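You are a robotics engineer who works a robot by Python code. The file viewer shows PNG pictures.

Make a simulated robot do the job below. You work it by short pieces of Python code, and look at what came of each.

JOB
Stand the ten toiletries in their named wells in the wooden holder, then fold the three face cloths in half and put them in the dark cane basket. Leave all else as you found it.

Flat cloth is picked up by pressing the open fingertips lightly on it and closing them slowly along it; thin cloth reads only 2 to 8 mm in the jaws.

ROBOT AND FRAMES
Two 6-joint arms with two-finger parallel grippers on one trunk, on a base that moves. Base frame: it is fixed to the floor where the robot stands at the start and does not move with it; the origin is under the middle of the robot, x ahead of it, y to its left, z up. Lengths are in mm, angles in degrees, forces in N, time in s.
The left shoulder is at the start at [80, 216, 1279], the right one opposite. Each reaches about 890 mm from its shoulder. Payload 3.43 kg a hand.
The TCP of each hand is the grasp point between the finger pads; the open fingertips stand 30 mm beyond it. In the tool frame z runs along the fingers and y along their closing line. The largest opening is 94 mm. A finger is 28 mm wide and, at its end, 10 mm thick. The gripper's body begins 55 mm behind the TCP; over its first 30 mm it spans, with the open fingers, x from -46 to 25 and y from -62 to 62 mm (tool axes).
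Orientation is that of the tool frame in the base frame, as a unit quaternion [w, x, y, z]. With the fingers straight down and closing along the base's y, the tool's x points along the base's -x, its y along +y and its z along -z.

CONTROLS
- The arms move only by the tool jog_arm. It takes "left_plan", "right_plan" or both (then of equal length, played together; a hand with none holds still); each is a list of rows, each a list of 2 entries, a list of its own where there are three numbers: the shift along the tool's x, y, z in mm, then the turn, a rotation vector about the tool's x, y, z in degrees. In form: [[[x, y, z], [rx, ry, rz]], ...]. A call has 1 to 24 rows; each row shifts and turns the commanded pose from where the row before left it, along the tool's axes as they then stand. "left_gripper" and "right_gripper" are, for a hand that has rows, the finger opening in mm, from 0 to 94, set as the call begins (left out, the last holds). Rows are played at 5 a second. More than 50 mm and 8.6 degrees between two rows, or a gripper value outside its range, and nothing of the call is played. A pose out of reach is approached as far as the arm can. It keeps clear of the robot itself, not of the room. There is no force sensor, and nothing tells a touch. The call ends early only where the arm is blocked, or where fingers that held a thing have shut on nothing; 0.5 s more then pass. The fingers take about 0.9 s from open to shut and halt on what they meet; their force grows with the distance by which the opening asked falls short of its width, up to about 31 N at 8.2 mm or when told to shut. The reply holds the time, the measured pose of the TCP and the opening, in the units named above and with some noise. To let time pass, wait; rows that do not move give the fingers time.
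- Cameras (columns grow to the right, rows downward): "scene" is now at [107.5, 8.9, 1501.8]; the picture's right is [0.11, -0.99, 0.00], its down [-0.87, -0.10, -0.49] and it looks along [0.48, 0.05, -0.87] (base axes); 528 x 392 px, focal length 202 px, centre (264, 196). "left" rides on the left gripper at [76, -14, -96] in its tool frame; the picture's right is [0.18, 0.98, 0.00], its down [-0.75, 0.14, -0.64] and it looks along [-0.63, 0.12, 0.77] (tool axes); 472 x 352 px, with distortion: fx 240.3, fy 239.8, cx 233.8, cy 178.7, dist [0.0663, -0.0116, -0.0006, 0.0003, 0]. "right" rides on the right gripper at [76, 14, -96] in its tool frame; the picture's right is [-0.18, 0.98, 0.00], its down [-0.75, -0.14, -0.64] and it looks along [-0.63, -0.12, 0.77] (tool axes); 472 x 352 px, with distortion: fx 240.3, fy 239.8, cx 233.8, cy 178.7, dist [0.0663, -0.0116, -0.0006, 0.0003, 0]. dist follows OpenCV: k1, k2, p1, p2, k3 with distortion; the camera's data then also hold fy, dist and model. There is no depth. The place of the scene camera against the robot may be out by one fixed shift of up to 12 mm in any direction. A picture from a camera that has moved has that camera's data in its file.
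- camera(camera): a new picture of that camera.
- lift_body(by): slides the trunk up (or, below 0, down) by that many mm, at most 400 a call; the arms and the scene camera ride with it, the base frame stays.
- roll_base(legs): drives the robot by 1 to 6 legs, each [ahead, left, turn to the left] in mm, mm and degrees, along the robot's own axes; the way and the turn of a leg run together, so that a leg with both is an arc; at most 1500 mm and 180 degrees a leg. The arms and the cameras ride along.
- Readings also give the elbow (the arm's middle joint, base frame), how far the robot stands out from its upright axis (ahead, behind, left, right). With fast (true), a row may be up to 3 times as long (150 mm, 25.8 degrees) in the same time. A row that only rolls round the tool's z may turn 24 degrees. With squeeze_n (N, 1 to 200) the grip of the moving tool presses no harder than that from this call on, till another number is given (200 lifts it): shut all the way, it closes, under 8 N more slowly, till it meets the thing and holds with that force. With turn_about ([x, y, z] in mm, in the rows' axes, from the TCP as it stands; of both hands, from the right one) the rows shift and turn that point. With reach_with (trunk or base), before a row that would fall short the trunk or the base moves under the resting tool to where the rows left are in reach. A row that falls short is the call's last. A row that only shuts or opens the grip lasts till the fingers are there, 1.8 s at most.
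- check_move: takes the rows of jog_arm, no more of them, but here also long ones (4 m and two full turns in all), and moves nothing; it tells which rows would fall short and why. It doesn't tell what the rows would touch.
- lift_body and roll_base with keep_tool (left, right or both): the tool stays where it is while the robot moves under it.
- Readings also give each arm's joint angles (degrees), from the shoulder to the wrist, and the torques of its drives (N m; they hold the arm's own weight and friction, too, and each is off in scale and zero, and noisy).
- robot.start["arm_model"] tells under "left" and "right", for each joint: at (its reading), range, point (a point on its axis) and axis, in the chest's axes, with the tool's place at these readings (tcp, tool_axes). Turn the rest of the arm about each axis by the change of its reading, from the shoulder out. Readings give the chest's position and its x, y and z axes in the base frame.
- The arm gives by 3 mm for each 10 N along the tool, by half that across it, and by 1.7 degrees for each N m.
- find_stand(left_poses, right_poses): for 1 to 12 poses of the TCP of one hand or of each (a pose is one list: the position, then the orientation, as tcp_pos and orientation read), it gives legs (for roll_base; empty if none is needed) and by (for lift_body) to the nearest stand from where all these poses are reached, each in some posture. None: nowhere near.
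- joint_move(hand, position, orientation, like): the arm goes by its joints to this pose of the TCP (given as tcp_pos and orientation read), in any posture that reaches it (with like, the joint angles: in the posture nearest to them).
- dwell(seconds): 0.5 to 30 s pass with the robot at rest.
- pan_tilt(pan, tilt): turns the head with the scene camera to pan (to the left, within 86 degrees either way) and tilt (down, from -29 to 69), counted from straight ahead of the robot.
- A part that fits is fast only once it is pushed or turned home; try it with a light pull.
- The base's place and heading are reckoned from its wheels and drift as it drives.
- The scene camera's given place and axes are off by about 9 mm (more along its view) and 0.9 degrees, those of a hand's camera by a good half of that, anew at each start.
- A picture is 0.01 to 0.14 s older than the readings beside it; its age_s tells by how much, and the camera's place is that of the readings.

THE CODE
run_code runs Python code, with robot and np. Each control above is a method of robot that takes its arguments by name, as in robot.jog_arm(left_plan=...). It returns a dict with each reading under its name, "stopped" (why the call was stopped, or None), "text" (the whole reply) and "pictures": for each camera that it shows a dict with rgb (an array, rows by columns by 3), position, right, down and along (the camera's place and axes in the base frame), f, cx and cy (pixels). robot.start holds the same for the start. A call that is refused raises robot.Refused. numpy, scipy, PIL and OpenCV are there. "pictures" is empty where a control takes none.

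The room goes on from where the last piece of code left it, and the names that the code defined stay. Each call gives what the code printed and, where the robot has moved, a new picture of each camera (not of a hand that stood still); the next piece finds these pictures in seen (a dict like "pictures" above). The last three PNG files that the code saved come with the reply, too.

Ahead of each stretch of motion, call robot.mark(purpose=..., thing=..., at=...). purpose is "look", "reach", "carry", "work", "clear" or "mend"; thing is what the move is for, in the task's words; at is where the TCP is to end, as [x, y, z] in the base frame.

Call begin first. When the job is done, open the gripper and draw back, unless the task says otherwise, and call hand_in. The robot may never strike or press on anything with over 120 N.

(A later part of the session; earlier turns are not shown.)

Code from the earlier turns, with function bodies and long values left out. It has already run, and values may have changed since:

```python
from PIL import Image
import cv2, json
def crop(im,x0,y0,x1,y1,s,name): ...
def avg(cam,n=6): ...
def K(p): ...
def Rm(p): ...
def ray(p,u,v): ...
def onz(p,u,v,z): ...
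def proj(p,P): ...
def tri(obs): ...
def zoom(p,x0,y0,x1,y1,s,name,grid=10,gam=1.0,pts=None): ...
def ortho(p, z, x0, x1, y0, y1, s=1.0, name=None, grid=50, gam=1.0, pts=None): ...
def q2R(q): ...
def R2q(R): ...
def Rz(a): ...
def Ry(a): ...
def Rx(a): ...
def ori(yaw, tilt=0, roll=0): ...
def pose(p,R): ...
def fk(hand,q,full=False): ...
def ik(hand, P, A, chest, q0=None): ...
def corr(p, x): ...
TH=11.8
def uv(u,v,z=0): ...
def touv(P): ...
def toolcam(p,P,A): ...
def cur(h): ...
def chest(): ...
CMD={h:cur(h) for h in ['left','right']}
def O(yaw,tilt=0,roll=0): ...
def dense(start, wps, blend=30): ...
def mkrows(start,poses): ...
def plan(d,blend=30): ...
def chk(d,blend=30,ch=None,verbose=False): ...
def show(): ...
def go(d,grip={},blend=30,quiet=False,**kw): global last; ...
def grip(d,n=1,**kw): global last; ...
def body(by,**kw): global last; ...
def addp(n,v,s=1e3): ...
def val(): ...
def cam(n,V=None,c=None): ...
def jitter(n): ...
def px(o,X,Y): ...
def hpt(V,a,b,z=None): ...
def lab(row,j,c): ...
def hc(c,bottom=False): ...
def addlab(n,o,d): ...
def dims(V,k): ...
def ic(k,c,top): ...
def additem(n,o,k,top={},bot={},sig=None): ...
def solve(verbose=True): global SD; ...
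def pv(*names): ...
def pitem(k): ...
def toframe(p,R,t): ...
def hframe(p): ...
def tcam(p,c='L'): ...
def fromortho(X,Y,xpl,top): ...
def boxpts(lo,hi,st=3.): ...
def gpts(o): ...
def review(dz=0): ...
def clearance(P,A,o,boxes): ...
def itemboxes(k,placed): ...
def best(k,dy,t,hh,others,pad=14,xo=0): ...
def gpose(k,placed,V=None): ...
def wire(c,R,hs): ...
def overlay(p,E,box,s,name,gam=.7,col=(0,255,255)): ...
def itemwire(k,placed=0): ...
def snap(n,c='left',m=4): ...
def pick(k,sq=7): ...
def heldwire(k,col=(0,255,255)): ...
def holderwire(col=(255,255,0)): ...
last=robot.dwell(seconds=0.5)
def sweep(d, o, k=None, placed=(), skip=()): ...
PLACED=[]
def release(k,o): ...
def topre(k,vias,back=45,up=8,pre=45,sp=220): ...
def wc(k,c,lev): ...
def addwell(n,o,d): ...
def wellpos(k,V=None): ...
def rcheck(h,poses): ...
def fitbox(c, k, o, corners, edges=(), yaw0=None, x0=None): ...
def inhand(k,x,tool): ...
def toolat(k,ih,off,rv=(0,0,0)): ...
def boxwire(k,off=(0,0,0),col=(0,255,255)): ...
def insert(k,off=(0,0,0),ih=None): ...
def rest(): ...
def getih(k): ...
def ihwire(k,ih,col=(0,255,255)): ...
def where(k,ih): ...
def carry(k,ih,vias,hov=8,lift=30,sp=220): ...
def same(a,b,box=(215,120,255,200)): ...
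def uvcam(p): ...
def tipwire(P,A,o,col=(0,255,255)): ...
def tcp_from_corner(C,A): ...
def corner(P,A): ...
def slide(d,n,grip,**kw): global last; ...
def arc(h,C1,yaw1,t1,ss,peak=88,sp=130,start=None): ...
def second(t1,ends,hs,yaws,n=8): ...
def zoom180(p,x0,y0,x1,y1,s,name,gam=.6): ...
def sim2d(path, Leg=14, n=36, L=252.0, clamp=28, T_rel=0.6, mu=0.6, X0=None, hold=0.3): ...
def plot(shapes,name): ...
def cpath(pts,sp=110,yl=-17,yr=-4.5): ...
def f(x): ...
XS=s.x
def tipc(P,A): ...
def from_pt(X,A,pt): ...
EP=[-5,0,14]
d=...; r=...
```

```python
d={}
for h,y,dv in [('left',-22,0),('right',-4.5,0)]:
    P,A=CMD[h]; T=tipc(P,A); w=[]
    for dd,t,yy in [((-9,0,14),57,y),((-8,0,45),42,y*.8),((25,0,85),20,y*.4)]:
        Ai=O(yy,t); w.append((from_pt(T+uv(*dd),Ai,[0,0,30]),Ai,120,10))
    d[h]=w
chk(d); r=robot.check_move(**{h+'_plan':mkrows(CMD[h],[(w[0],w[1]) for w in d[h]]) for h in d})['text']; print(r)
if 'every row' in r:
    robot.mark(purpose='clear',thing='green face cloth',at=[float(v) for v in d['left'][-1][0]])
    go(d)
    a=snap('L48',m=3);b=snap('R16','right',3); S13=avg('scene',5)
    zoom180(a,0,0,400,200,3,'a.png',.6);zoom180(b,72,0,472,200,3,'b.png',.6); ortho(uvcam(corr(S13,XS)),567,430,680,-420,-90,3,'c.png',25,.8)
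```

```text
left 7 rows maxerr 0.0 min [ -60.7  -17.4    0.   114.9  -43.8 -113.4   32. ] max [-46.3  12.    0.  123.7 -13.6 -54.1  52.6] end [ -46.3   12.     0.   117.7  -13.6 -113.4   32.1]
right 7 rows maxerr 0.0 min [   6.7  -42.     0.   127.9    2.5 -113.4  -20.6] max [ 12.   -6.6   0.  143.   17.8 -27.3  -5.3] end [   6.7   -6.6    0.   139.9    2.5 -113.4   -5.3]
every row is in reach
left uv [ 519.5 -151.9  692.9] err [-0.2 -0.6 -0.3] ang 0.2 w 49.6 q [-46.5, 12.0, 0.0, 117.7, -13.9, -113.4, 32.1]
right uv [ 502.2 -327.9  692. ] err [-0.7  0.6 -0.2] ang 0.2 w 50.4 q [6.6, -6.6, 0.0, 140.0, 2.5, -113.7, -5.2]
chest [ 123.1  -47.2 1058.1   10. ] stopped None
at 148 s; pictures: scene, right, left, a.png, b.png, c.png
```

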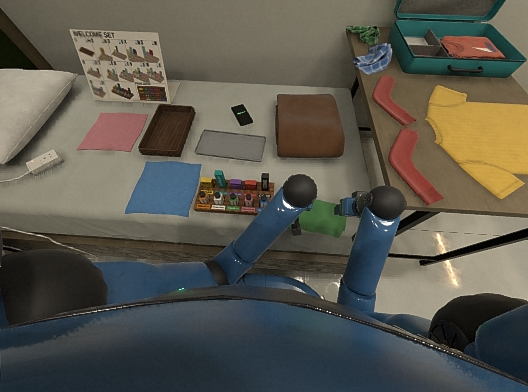

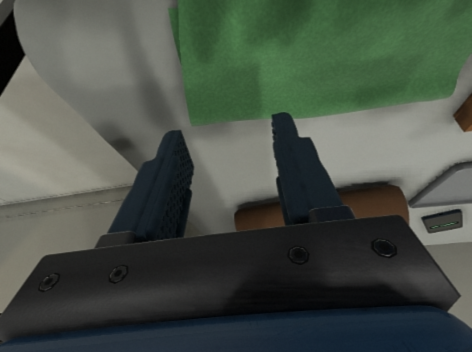

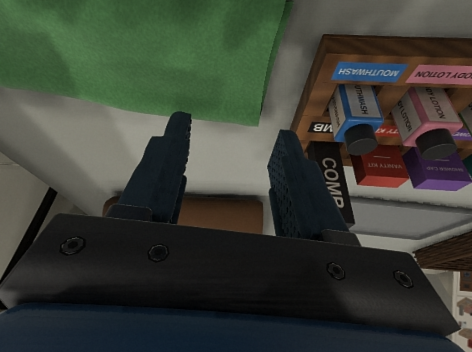

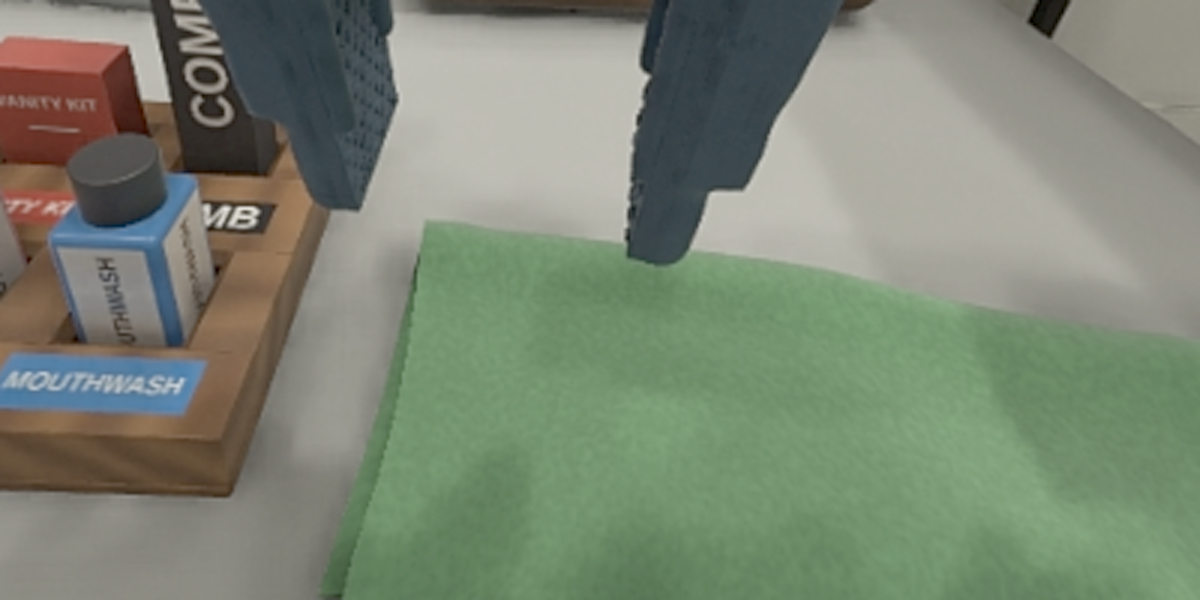

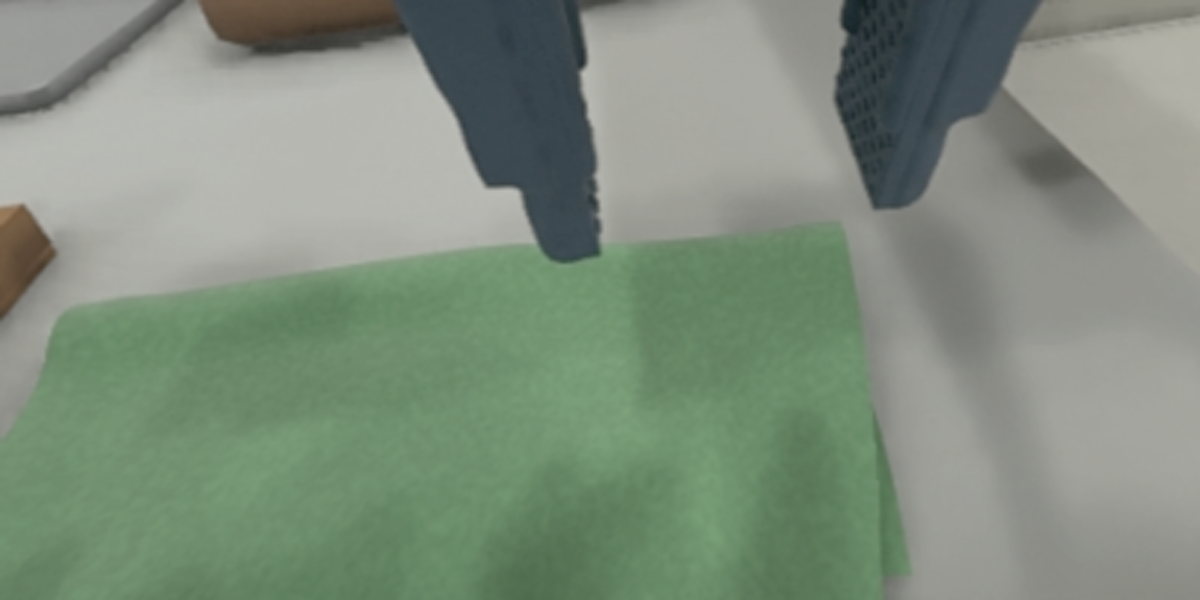

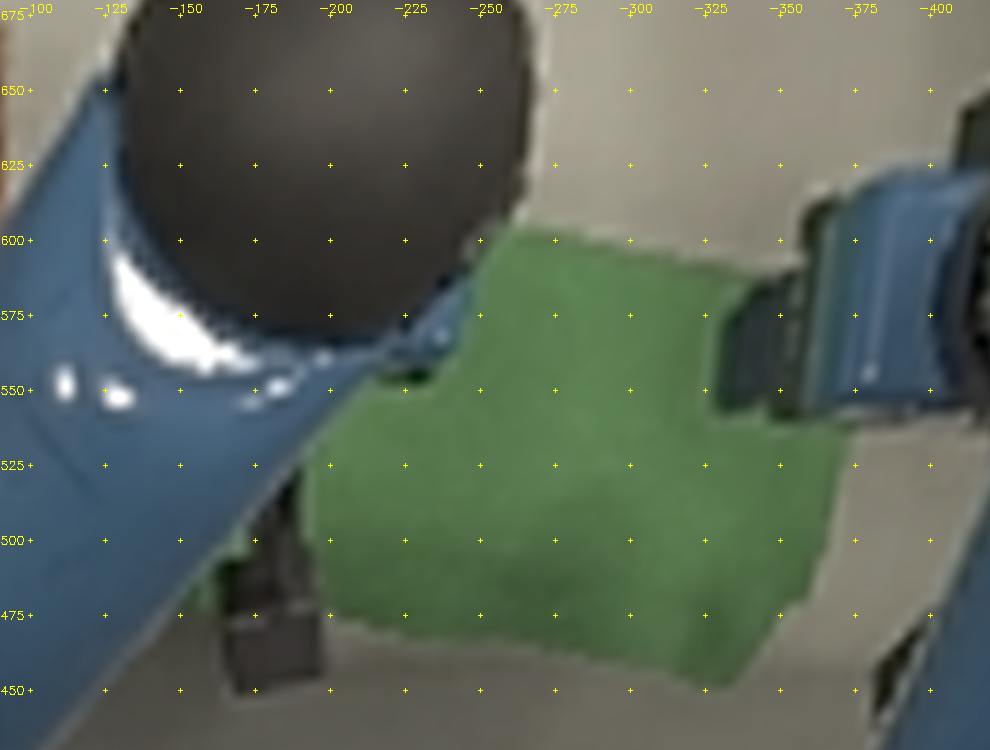

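```python
print(touv(onz(cam('L48'),*px((0,0,3),1200-322,600-594),564)),touv(onz(cam('R16'),*px((72,0,3),1200-910,600-573),563)))
Ai=O(-7,4)
CL=uv(560,-170,566); CR=uv(538,-333,566)
d={'left':[(tcp_from_corner(CL+[0,0,10],Ai),Ai,140,0),(tcp_from_corner(CL,Ai),Ai,25)],'right':[(tcp_from_corner(CR+[0,0,10],Ai),Ai,140,0),(tcp_from_corner(CR,Ai),Ai,25)]}
chk(d)
robot.mark(purpose='mend',thing='green face cloth',at=[float(v) for v in d['left'][-1][0]])
go(d)
print(last['left_joint torques'],last['right_joint torques'])
a=snap('L49',m=2);b=snap('R17','right',2)
zoom180(a,0,0,400,200,3,'a.png',.6);zoom180(b,72,0,472,200,3,'b.png',.6)
```

```text
[ 499.3 -118.8  564. ] [ 479.3 -359.6  563. ]
left 6 rows maxerr 0.0 min [ -44.9   13.1    0.    88.1  -11.5 -112.6   32.5] max [ -39.1   21.2    0.   113.7   -2.3 -105.7   33.2] end [ -39.1   20.9    0.    88.1   -2.3 -105.7   33.2]
right 6 rows maxerr 0.0 min [   5.2   -5.2    0.   113.2   -0.  -113.7   -4.4] max [   6.3    2.8    0.   136.     1.8 -111.6   -0. ] end [   5.2    2.3    0.   113.2   -0.  -111.6   -0. ]
left uv [ 572.3 -172.   597.7] err [ 0.6 -0.4  0.8] ang 0.4 w 49.8 q [-39.2, 21.0, 0.0, 88.0, -2.6, -105.7, 33.5]
right uv [ 549.9 -334.1  598. ] err [0.  0.4 1.1] ang 0.3 w 50.4 q [5.3, 2.4, 0.0, 113.4, 0.1, -111.6, 0.1]
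chest [ 122.6  -47.1 1058.2   10. ] stopped None
[0.17, 12.16, -0.07, 5.28, 0.17, 0.15, -0.04] [-0.13, 9.18, 0.0, 5.46, 0.09, 0.11, 0.0]
at 150 s; pictures: scene, right, left, a.png, b.png
```

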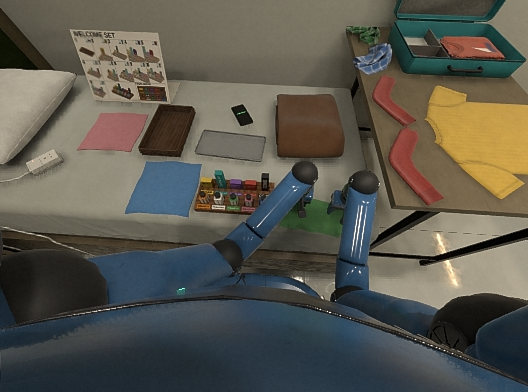

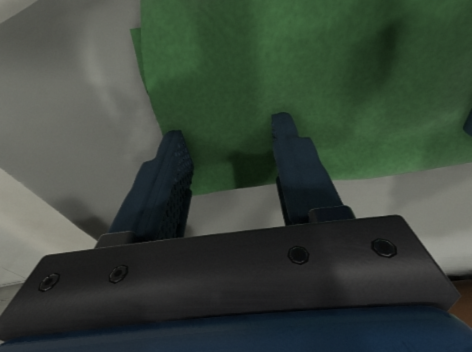

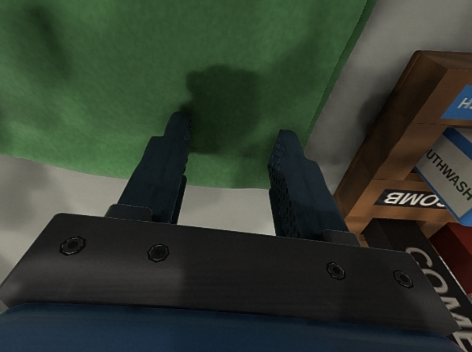

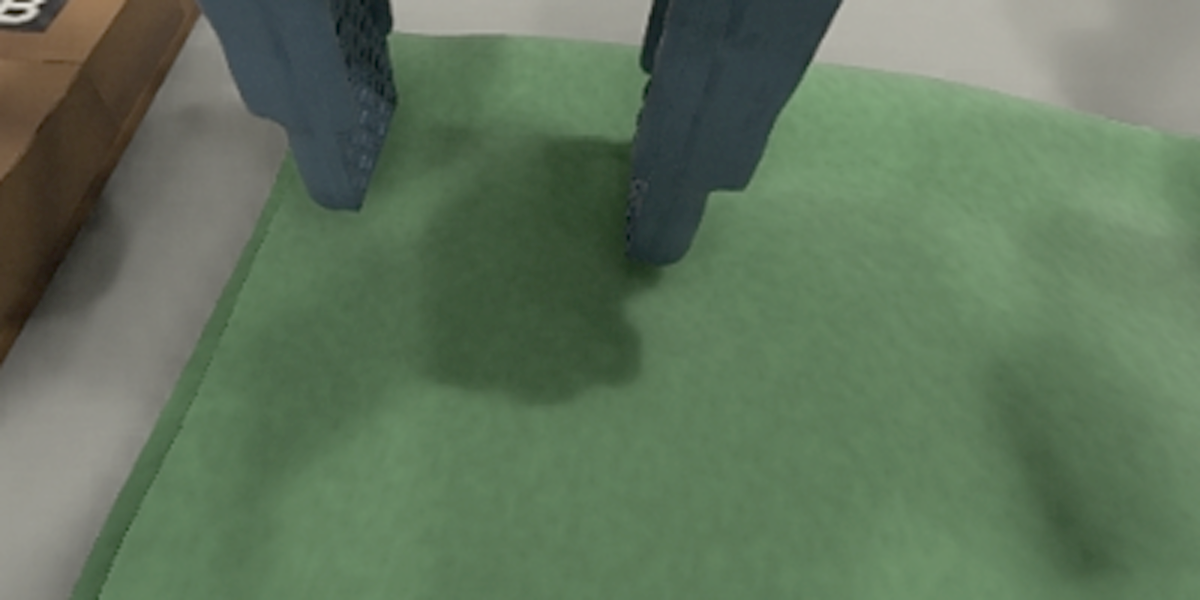

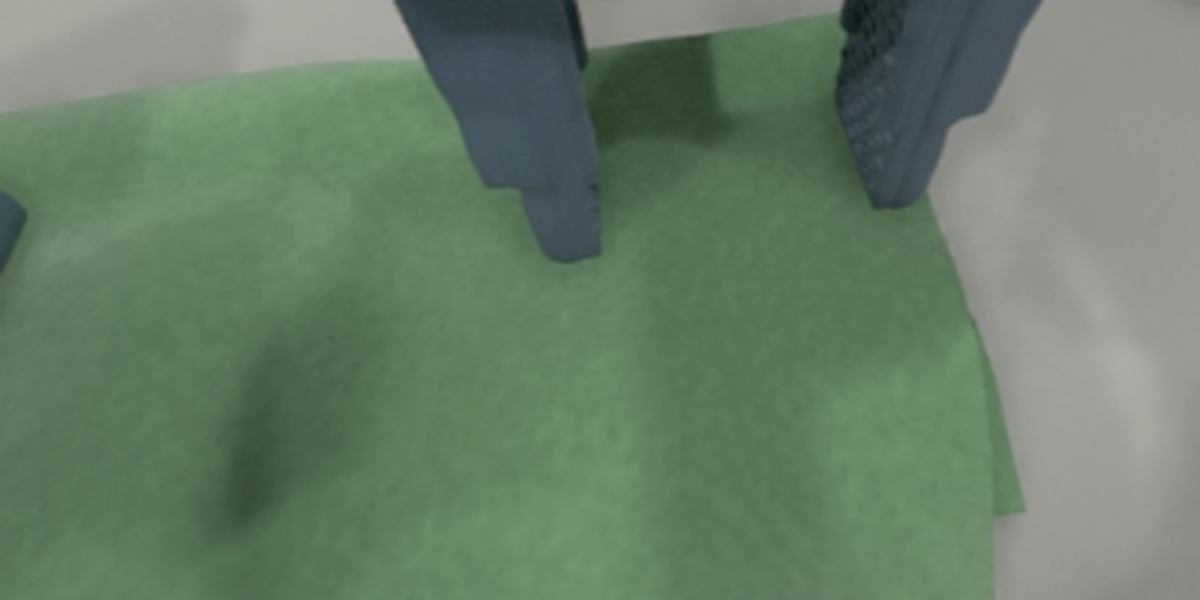

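```python
nrm=Rz(TH-7)@[1,0,0]
slide({'left':26*nrm,'right':29*nrm},5,50)
a=snap('L50',m=2);b=snap('R18','right',2); S14=avg('scene',5)
ortho(uvcam(corr(S14,XS)),565,430,680,-420,-90,3,'c.png',25,.8)
ortho(uvcam(b),565,430,680,-420,-90,3,'b.png',25,.8)
ortho(uvcam(a),565,430,680,-420,-90,3,'a.png',25,.8)
```

```text
left uv [ 597.3 -175.3  597.8] err [-0.2 -0.8  0.9] ang 0.3 w 49.6 q [-37.5, 24.6, 0.0, 82.5, -2.3, -103.9, 31.9]
right uv [ 578.2 -337.2  597.8] err [-0.6  0.7  0.9] ang 0.1 w 50.4 q [5.2, 6.8, 0.0, 108.0, 0.2, -110.8, 0.1]
chest [ 122.3  -47.2 1058.1   10. ] stopped None
at 151 s; pictures: scene, right, left, c.png, b.png, a.png
```

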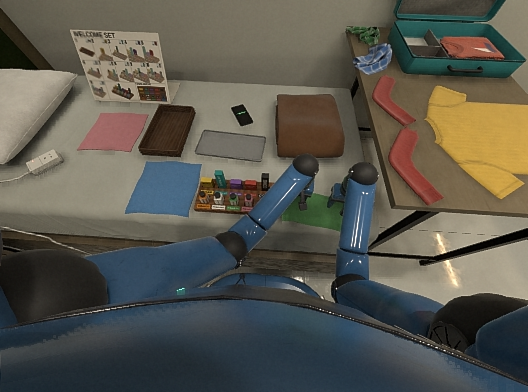

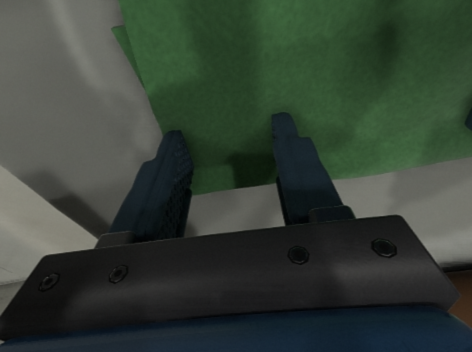

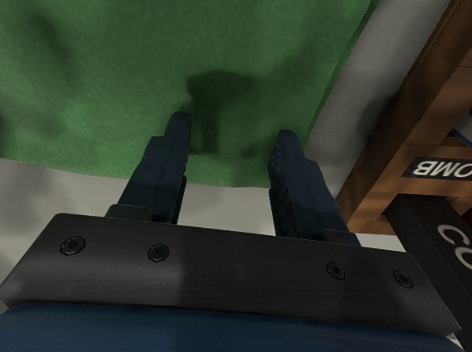

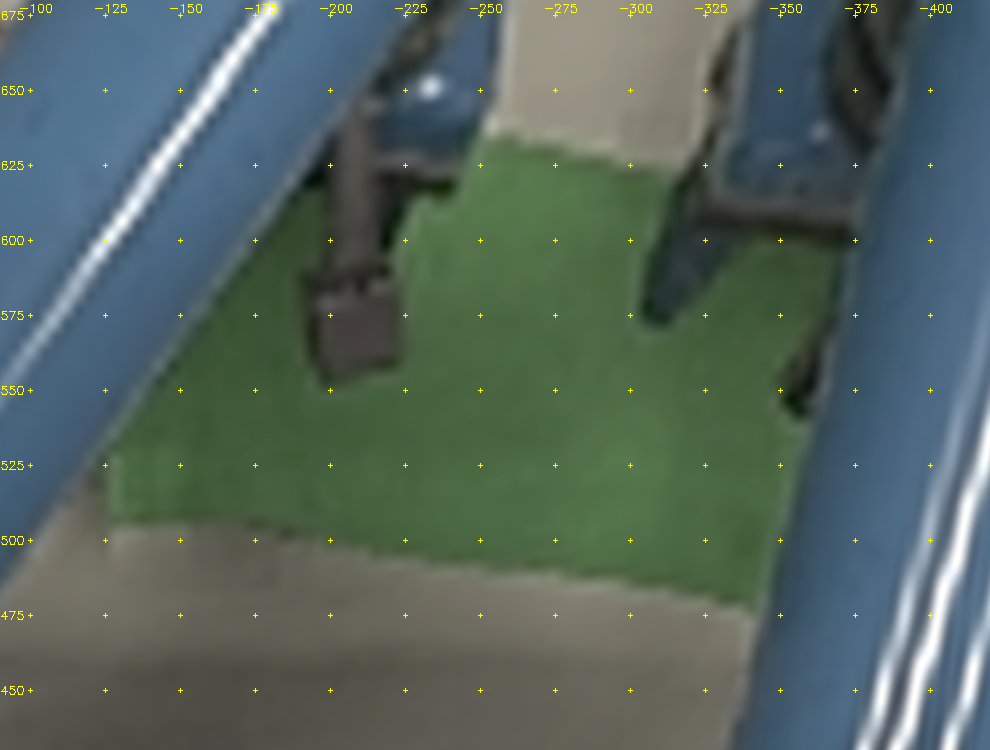

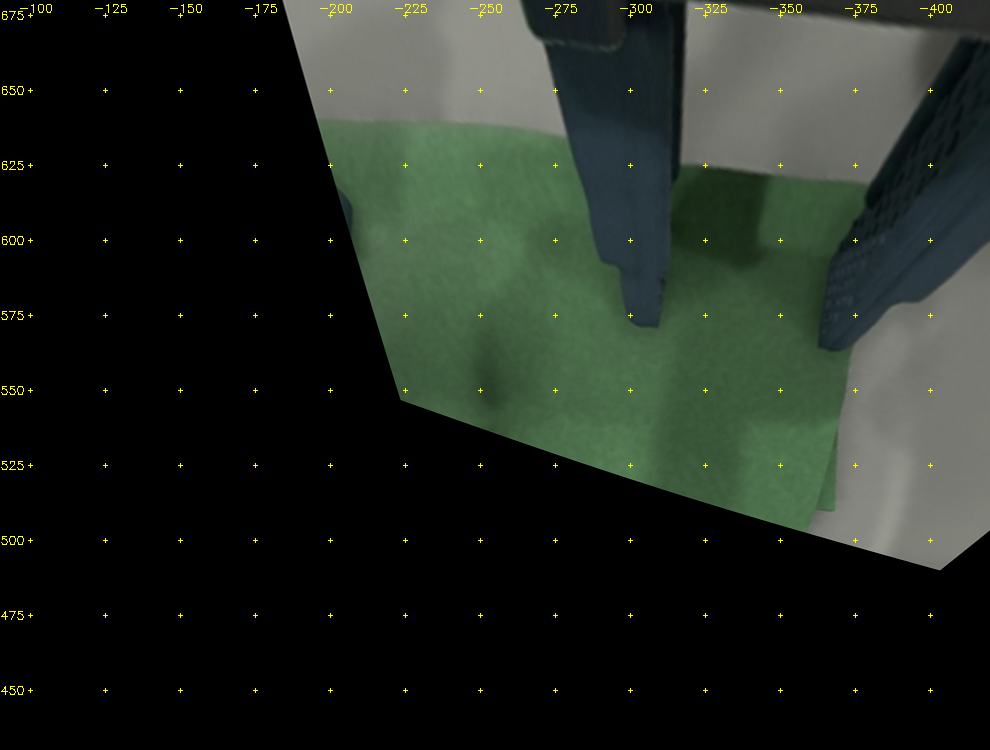

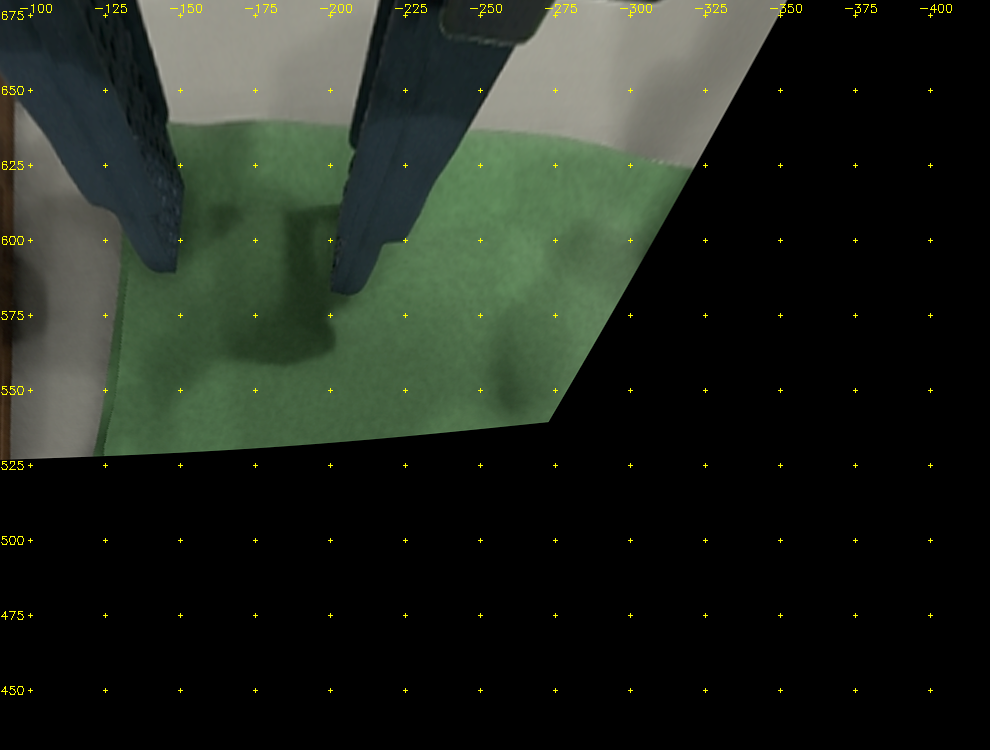

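```python
AV=O(-7,0)
PL=uv(506,-156,592); PR=uv(489,-317,592)
robot.mark(purpose='mend',thing='green face cloth',at=[float(v) for v in PL])
body(40)
d={'left':[(PL+[0,0,22],AV,130)],'right':[(PR+[0,0,22],AV,130)]}
chk(d); r=robot.check_move(**{h+'_plan':mkrows(CMD[h],[(w[0],w[1]) for w in d[h]]) for h in d})['text']; print(r)
if 'every row' in r:
    go(d,{'left':40,'right':40})
    a=snap('L51',m=2);b=snap('R19','right',2)
    overlay(a,tipwire(PL+[0,0,2],AV,40),(100,20,400,220),3.5,'a.png'); overlay(b,tipwire(PR+[0,0,2],AV,40),(100,20,400,220),3.5,'b.png')
```

```text
left uv [ 598.2 -174.9  635.3] err [ 0.6 -0.2 -1.6] ang 0.4 w 49.6 q [-37.5, 24.4, 0.0, 82.4, -2.4, -103.3, 31.9]
right uv [ 578.4 -337.4  635.9] err [-0.3  0.5 -1. ] ang 0.2 w 50.4 q [5.2, 6.5, 0.0, 107.9, 0.2, -110.3, 0.1]
chest [ 123.7  -47.3 1098.9   10. ] stopped None
left 4 rows maxerr 0.0 min [ -42.2   12.6    0.    85.3   -1.8 -108.5   32.4] max [ -38.2   22.2    0.    95.8    0.  -104.7   37. ] end [ -42.2   12.6    0.    95.8    0.  -108.5   37. ]
right 4 rows maxerr 0.0 min [   3.4   -6.3    0.   110.    -0.  -111.9    0.3] max [   4.9    4.3    0.   118.2   -0.  -111.     1.9] end [   3.4   -6.3    0.   118.2   -0.  -111.9    1.9]
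every row is in reach
left uv [ 505.7 -156.2  612.8] err [-0.2 -0.3 -1.2] ang 0.4 w 39.5 q [-42.3, 12.5, 0.0, 95.8, -0.2, -108.1, 37.3]
right uv [ 489.1 -316.7  613.1] err [ 0.   0.3 -0.9] ang 0.2 w 40.3 q [3.3, -6.3, 0.0, 118.1, -0.1, -111.6, 2.0]
chest [ 123.2  -47.3 1099.    10. ] stopped None
at 154 s; pictures: scene, right, left, a.png, b.png
```

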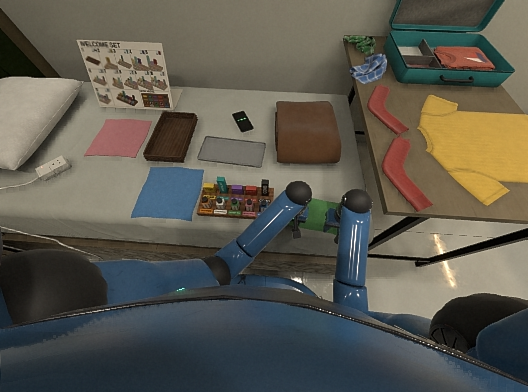

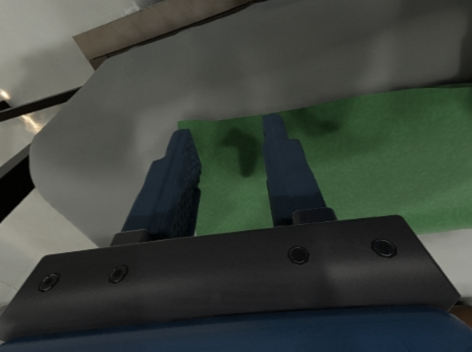

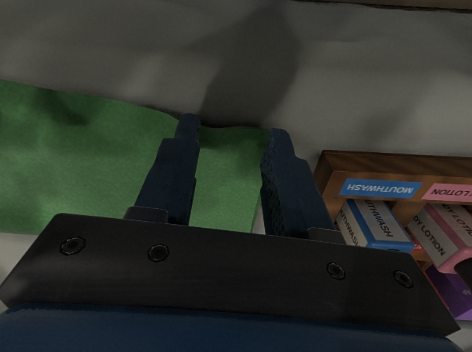

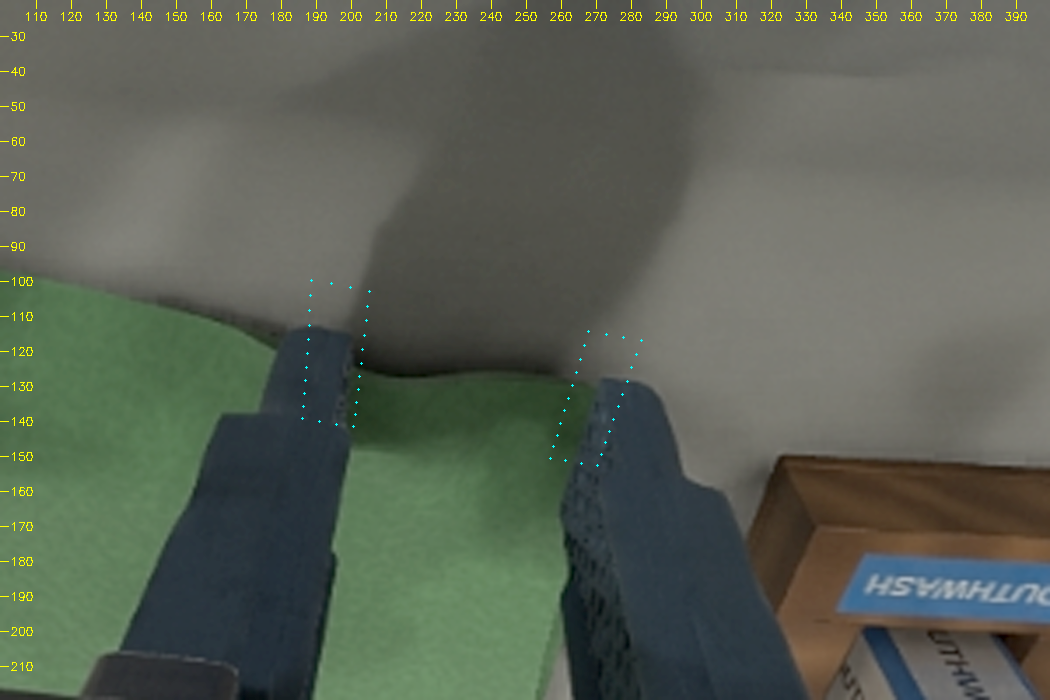

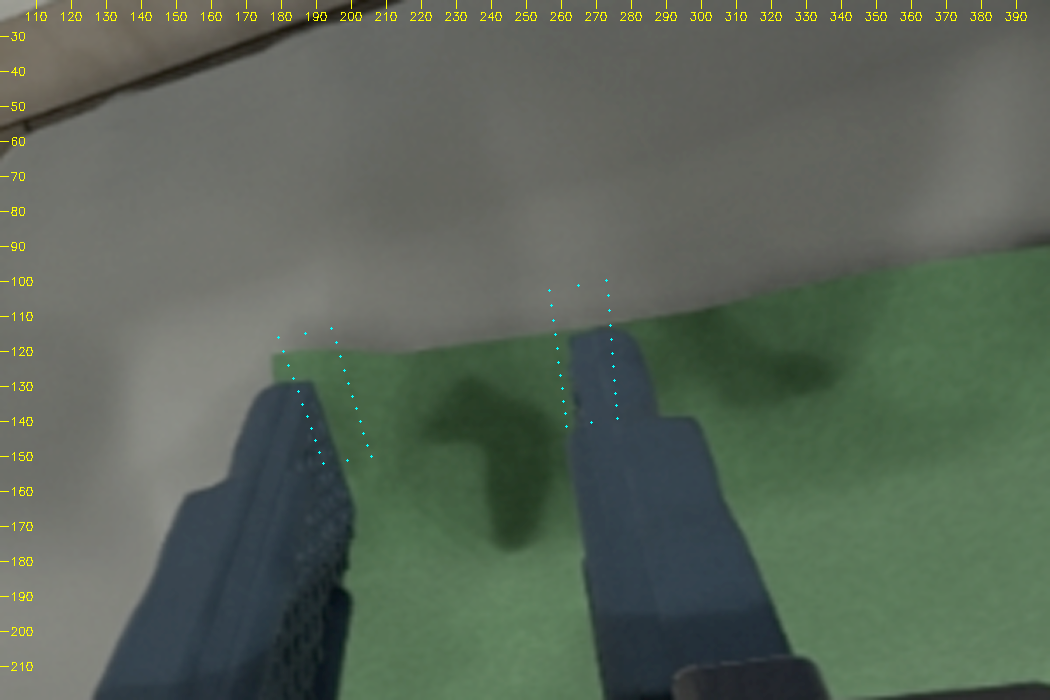

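```python
PL=uv(506,-157,591.5); PR=uv(485,-317,591.5)
go({'left':[(PL+[0,0,6],AV,60,0),(PL,AV,20)],'right':[(PR+[0,0,6],AV,60,0),(PR,AV,20)]})
e=Rz(TH-7)@[0,1,0]
slide({'left':-8*e,'right':8*e},6,0,squeeze_n=20)
a=snap('L52',m=2);b=snap('R20','right',2)
zoom180(a,60,40,400,220,3.3,'a.png',.55);zoom180(b,72,40,412,220,3.3,'b.png',.55)
```

```text
left uv [ 506.9 -157.2  594. ] err [0.9 0.  2.5] ang 0.4 w 39.8 q [-42.3, 12.3, 0.0, 92.6, -0.2, -104.7, 37.4]
right uv [ 484.6 -316.4  590.9] err [-0.5  0.5 -0.6] ang 0.1 w 40.3 q [3.4, -7.8, 0.0, 115.4, 0.0, -107.5, 1.9]
chest [ 122.8  -47.1 1099.1   10. ] stopped None
left uv [ 505.9 -164.7  593.6] err [0.8 0.4 2.1] ang 0.5 w 5.0 q [-43.2, 12.9, 0.0, 91.7, -0.4, -104.3, 38.1]
right uv [ 486.3 -308.2  591.1] err [ 0.1  0.9 -0.4] ang 0.4 w 0.0 q [1.7, -7.7, 0.0, 115.3, -0.2, -107.4, 3.5]
chest [ 122.6  -46.9 1099.    10. ] stopped None
at 157 s; pictures: scene, right, left, a.png, b.png
```

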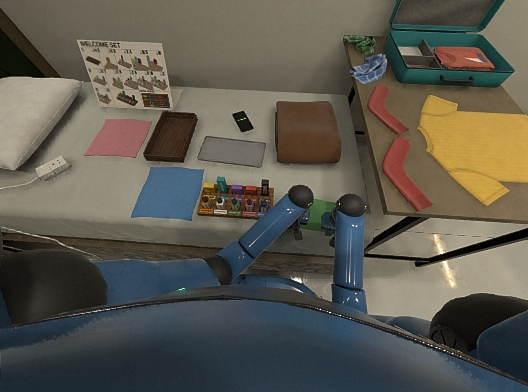

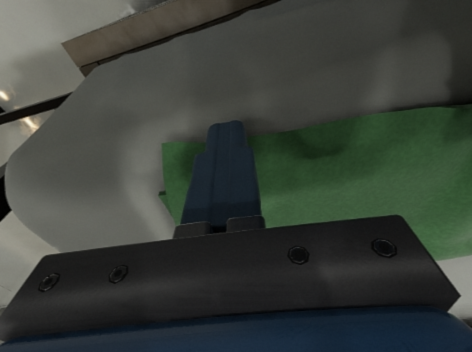

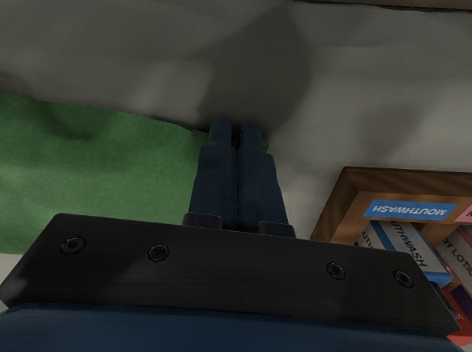

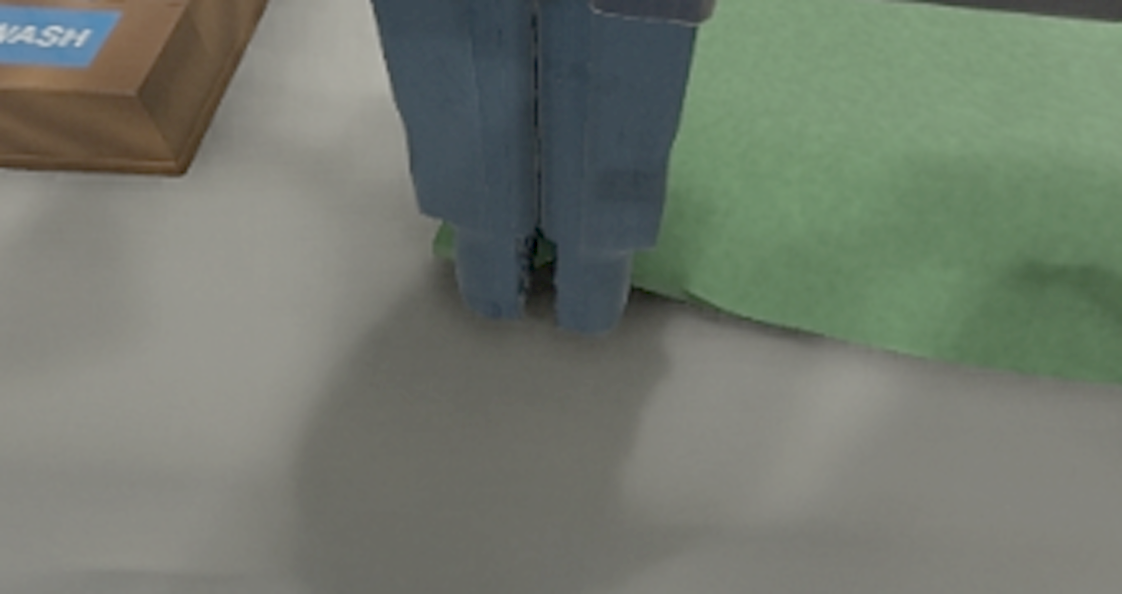

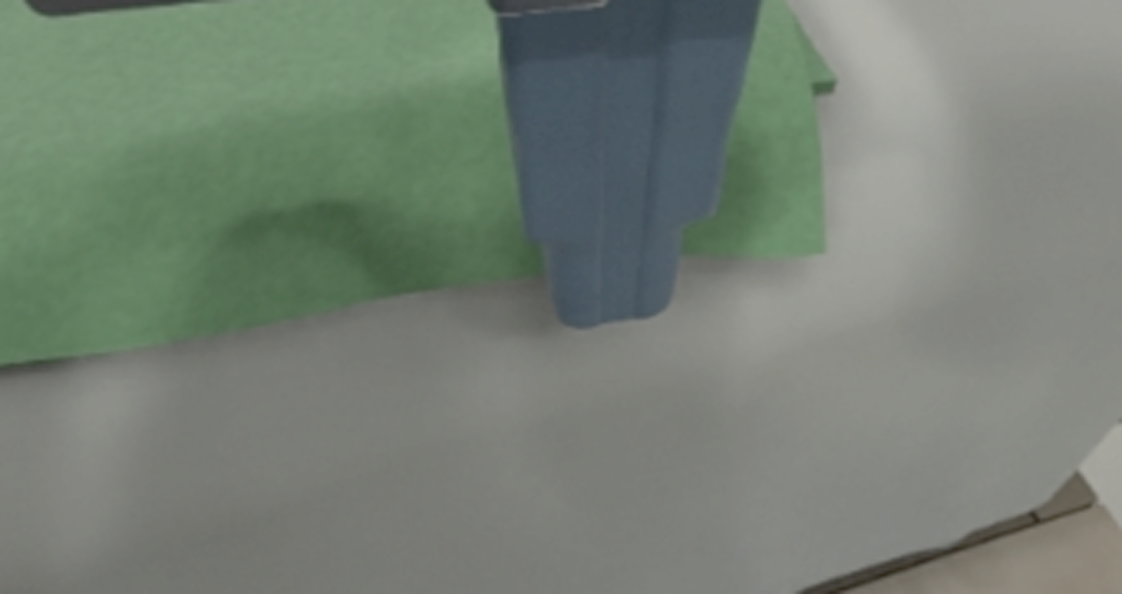

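```python
grip({'right':40},1)
PR=uv(489,-317,586)
go({'right':[(PR+[0,0,4],AV,40,0),(PR,AV,15)]})
print(last['right_joint torques'])
b=snap('R21','right',2); zoom180(b,72,40,412,220,3.3,'b.png',.55)
```

```text
{'right': 40.0} None
left uv [ 505.9 -164.7  593.7] err [0.8 0.4 2.2] ang 0.6 w 4.5 q [-43.1, 13.1, 0.0, 91.5, -0.1, -104.3, 38.3]
right uv [ 488.4 -315.6  588.7] err [-0.9  1.2  2.7] ang 0.4 w 40.3 q [3.3, -7.3, 0.0, 114.4, 0.1, -106.9, 1.8]
chest [ 121.9  -46.7 1099.1   10. ] stopped None
[1.03, 7.88, -0.12, 4.45, -0.47, 0.91, 0.08]
at 158 s; pictures: scene, right, b.png
```

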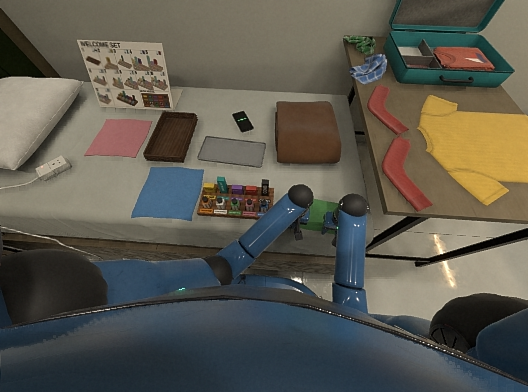

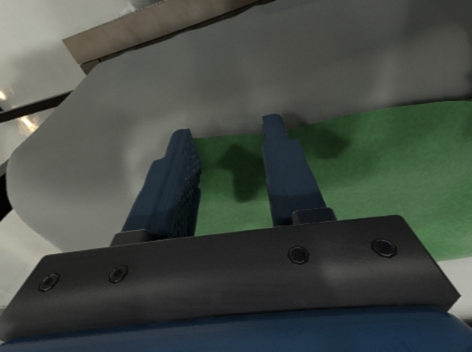

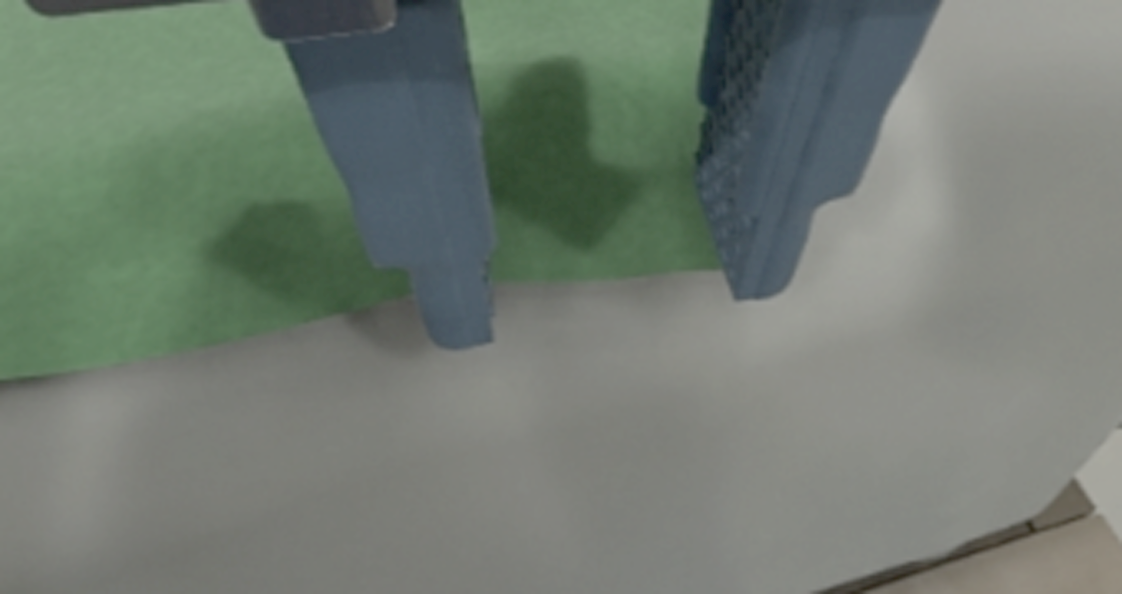

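```python
print(last['text'][:1500])
print({h:touv(CMD[h][0]) for h in CMD})
```

```text
time: 158.4
left_tcp_pos: [528.9, -57.8, 593.7]
left_orientation: [0.003, -0.046, 0.999, -0.001]
left_gripper_width: 4.5
left_joint angles: [-43.1, 13.1, 0.0, 91.5, -0.1, -104.3, 38.3]
left_joint torques: [-0.78, 8.53, -0.18, 4.64, 0.47, -0.17, -0.07]
left_elbow: [263.0, 115.0, 755.0]
right_tcp_pos: [542.6, -209.1, 588.7]
right_orientation: [0.003, -0.044, 0.999, 0.001]
right_gripper_width: 40.3
right_joint angles: [3.3, -7.3, 0.0, 114.4, 0.1, -106.9, 1.8]
right_joint torques: [1.03, 7.88, -0.12, 4.45, -0.47, 0.91, 0.08]
right_elbow: [230.0, -247.0, 735.0]
right joints allow a turn about the tool's z of: [170.0, -170.0]
trunk travel left (down, up): [-430.0, 410.0]
robot x, y, heading: [124.6, -48.0, 10.0]
stands out: [450.0, 410.0, 340.0, 340.0]
chest position: [121.9, -46.7, 1099.1]
chest axes: [[0.9847, 0.174, 0.0011], [-0.174, 0.9847, -0.0006], [-0.0012, 0.0004, 1.0]]
head pan, tilt: [6.5, 60.9]
{'left': array([ 505. , -164.9,  591.5]), 'right': array([ 489., -317.,  586.])}
at 158 s; pictures: none, as the robot has not moved
```

```python
s=avg('scene',4); r=avg('right',3); l=avg('left',3)
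Image.fromarray(cv2.resize(s['rgb'],None,fx=2,fy=2,interpolation=cv2.INTER_CUBIC)).save('a.png')
Image.fromarray(np.hstack([cv2.resize(x['rgb'],None,fx=1.6,fy=1.6,interpolation=cv2.INTER_CUBIC) for x in (l,r)])).save('b.png')
```

```text
at 158 s; pictures: a.png, b.png
```

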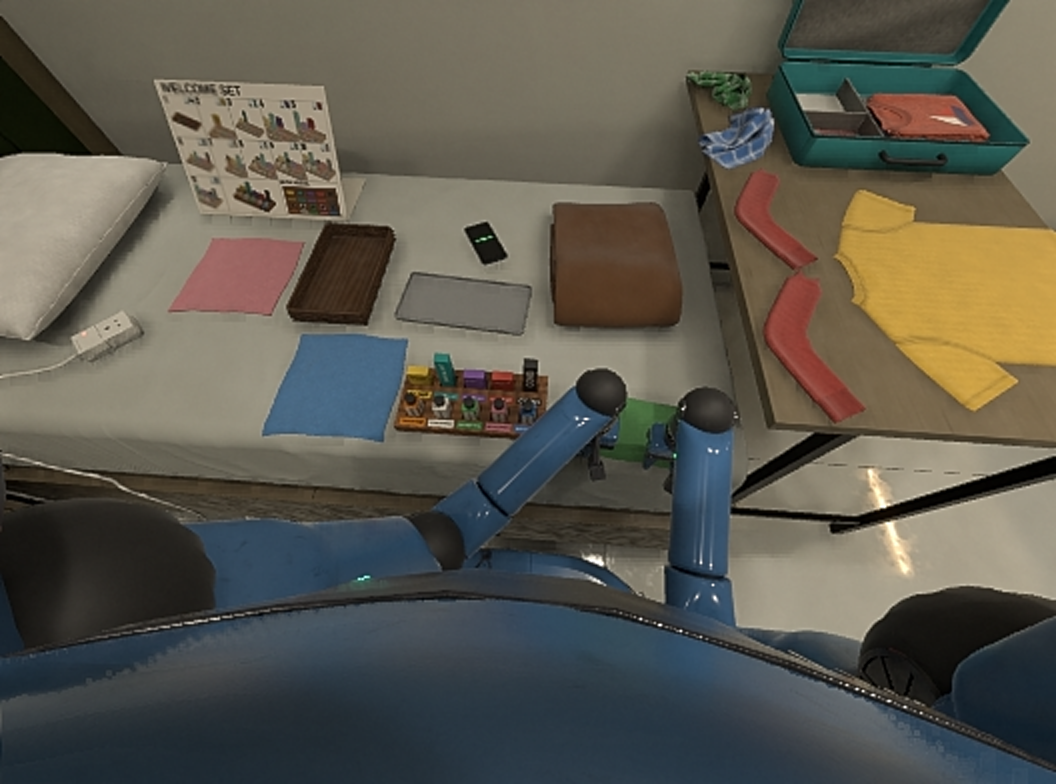

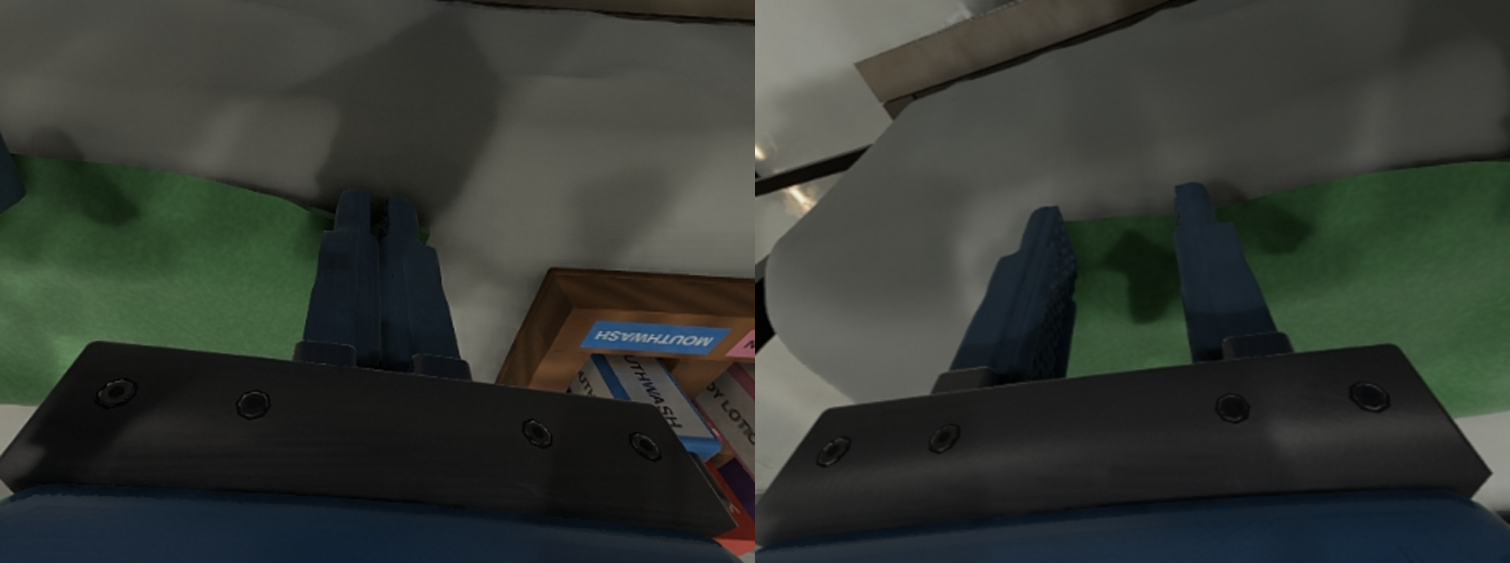

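```python
e=Rz(TH-7)@np.array([0,1,0.])
robot.mark(purpose='work',thing='green face cloth',at=list(map(float,CMD['right'][0]+12*e)))
slide({'right':12*e},6,0,squeeze_n=20)
```

```text
left uv [ 505.8 -164.8  593.7] err [0.7 0.3 2.2] ang 0.6 w 4.5 q [-43.1, 13.1, 0.0, 91.5, -0.1, -104.4, 38.3]
right uv [ 489.6 -305.2  588.8] err [-0.8 -0.3  2.8] ang 0.4 w 8.4 q [1.1, -7.2, 0.0, 114.4, -0.1, -106.9, 3.8]
chest [ 121.8  -47.  1099.    10. ] stopped None
at 160 s; pictures: scene, right
```

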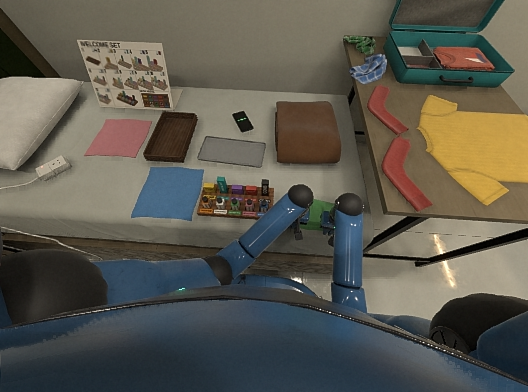

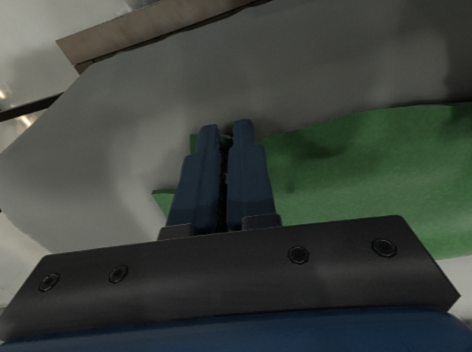

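```python
def relay(h,D,zend):
    P,A=CMD[h]; C0=touv(tipc(P,A)); w=[]
    for du,dz,t,f in [(8,30,5,0),(38,78,18,.2),(72,98,22,.5),(58,58,14,.8),(D[0]+8,22,4,1),(D[0],zend,0,1)]:
        Ai=O(-7,t); w.append((from_pt(uv(C0[0]+du,C0[1]+D[1]*f,C0[2]+dz),Ai,[0,0,30]),Ai,110,14))
    return w
d={'left':relay('left',(21,0),7),'right':relay('right',(30,-6),11)}
chk(d)
print(sweep(d,5,None,PLACED))
```

```text
left 10 rows maxerr 0.0 min [ -45.3   11.3    0.    88.6  -13.2 -105.6   33.9] max [ -41.2   15.7    0.   105.8    0.  -101.4   37.9] end [ -41.2   15.7    0.    88.6    0.  -104.4   36. ]
right 10 rows maxerr 0.0 min [  -0.1   -9.1    0.   110.4   -1.9 -108.6    3.3] max [   2.    -1.8    0.   127.9   -0.  -100.4    4.7] end [   2.    -1.8    0.   110.4   -0.  -108.6    3.3]
hand {'mouth': 60.5, 'comb': 76.6, 'lotion': 114.4} load {}
None
at 160 s; pictures: none, as the robot has not moved
```

```python
print(last['time'], {h:touv(CMD[h][0]) for h in CMD})
robot.mark(purpose='work',thing='green face cloth',at=list(map(float,d['left'][-1][0])))
go(d,squeeze_n=22)
```

```text
160.1 {'left': array([ 505. , -164.9,  591.5]), 'right': array([ 490.5, -305.1,  586. ])}
left uv [ 526.4 -165.3  597.6] err [ 0.5 -0.3 -0.9] ang 0.3 w 4.5 q [-41.2, 15.7, 0.0, 88.6, 0.1, -104.4, 36.2]
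right uv [ 521.9 -310.9  598.6] err [1.3 0.5 1.6] ang 0.4 w 5.6 q [2.1, -1.9, 0.0, 110.8, 0.3, -108.7, 3.2]
chest [ 123.2  -46.9 1099.1   10. ] stopped None
at 163 s; pictures: scene, right, left
```

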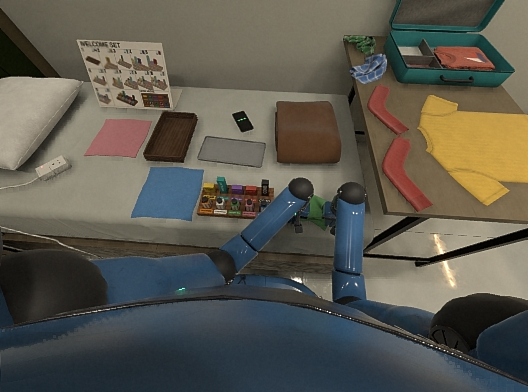

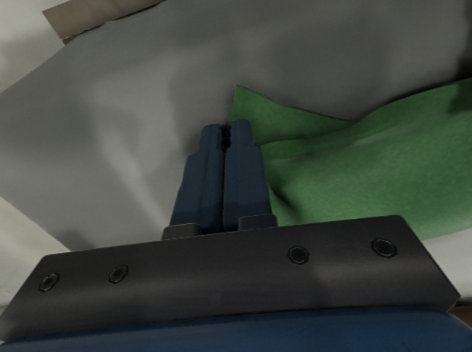

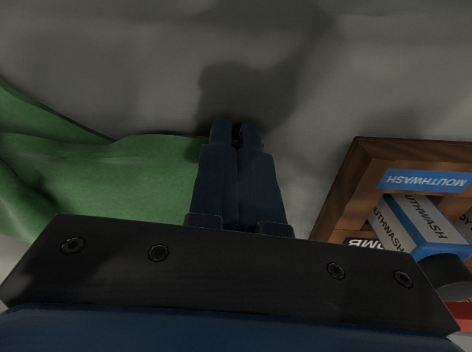

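```python
cl=snap('L53','left',4); cr=snap('R22','right',4); s=avg('scene',6)
def big(rgb,box,sc,g=.7):
    x0,y0,x1,y1=box; im=rgb[y0:y1,x0:x1]; im=(255*(im/255.)**g).astype(np.uint8)
    return cv2.resize(im,None,fx=sc,fy=sc,interpolation=cv2.INTER_CUBIC)
Image.fromarray(big(s['rgb'],(270,170,380,250),9)).save('a.png')
Image.fromarray(big(cr['rgb'],(130,40,472,290),3.2)).save('b.png')
Image.fromarray(big(cl['rgb'],(0,40,342,290),3.2)).save('c.png')
```

```text
at 163 s; pictures: a.png, b.png, c.png
```

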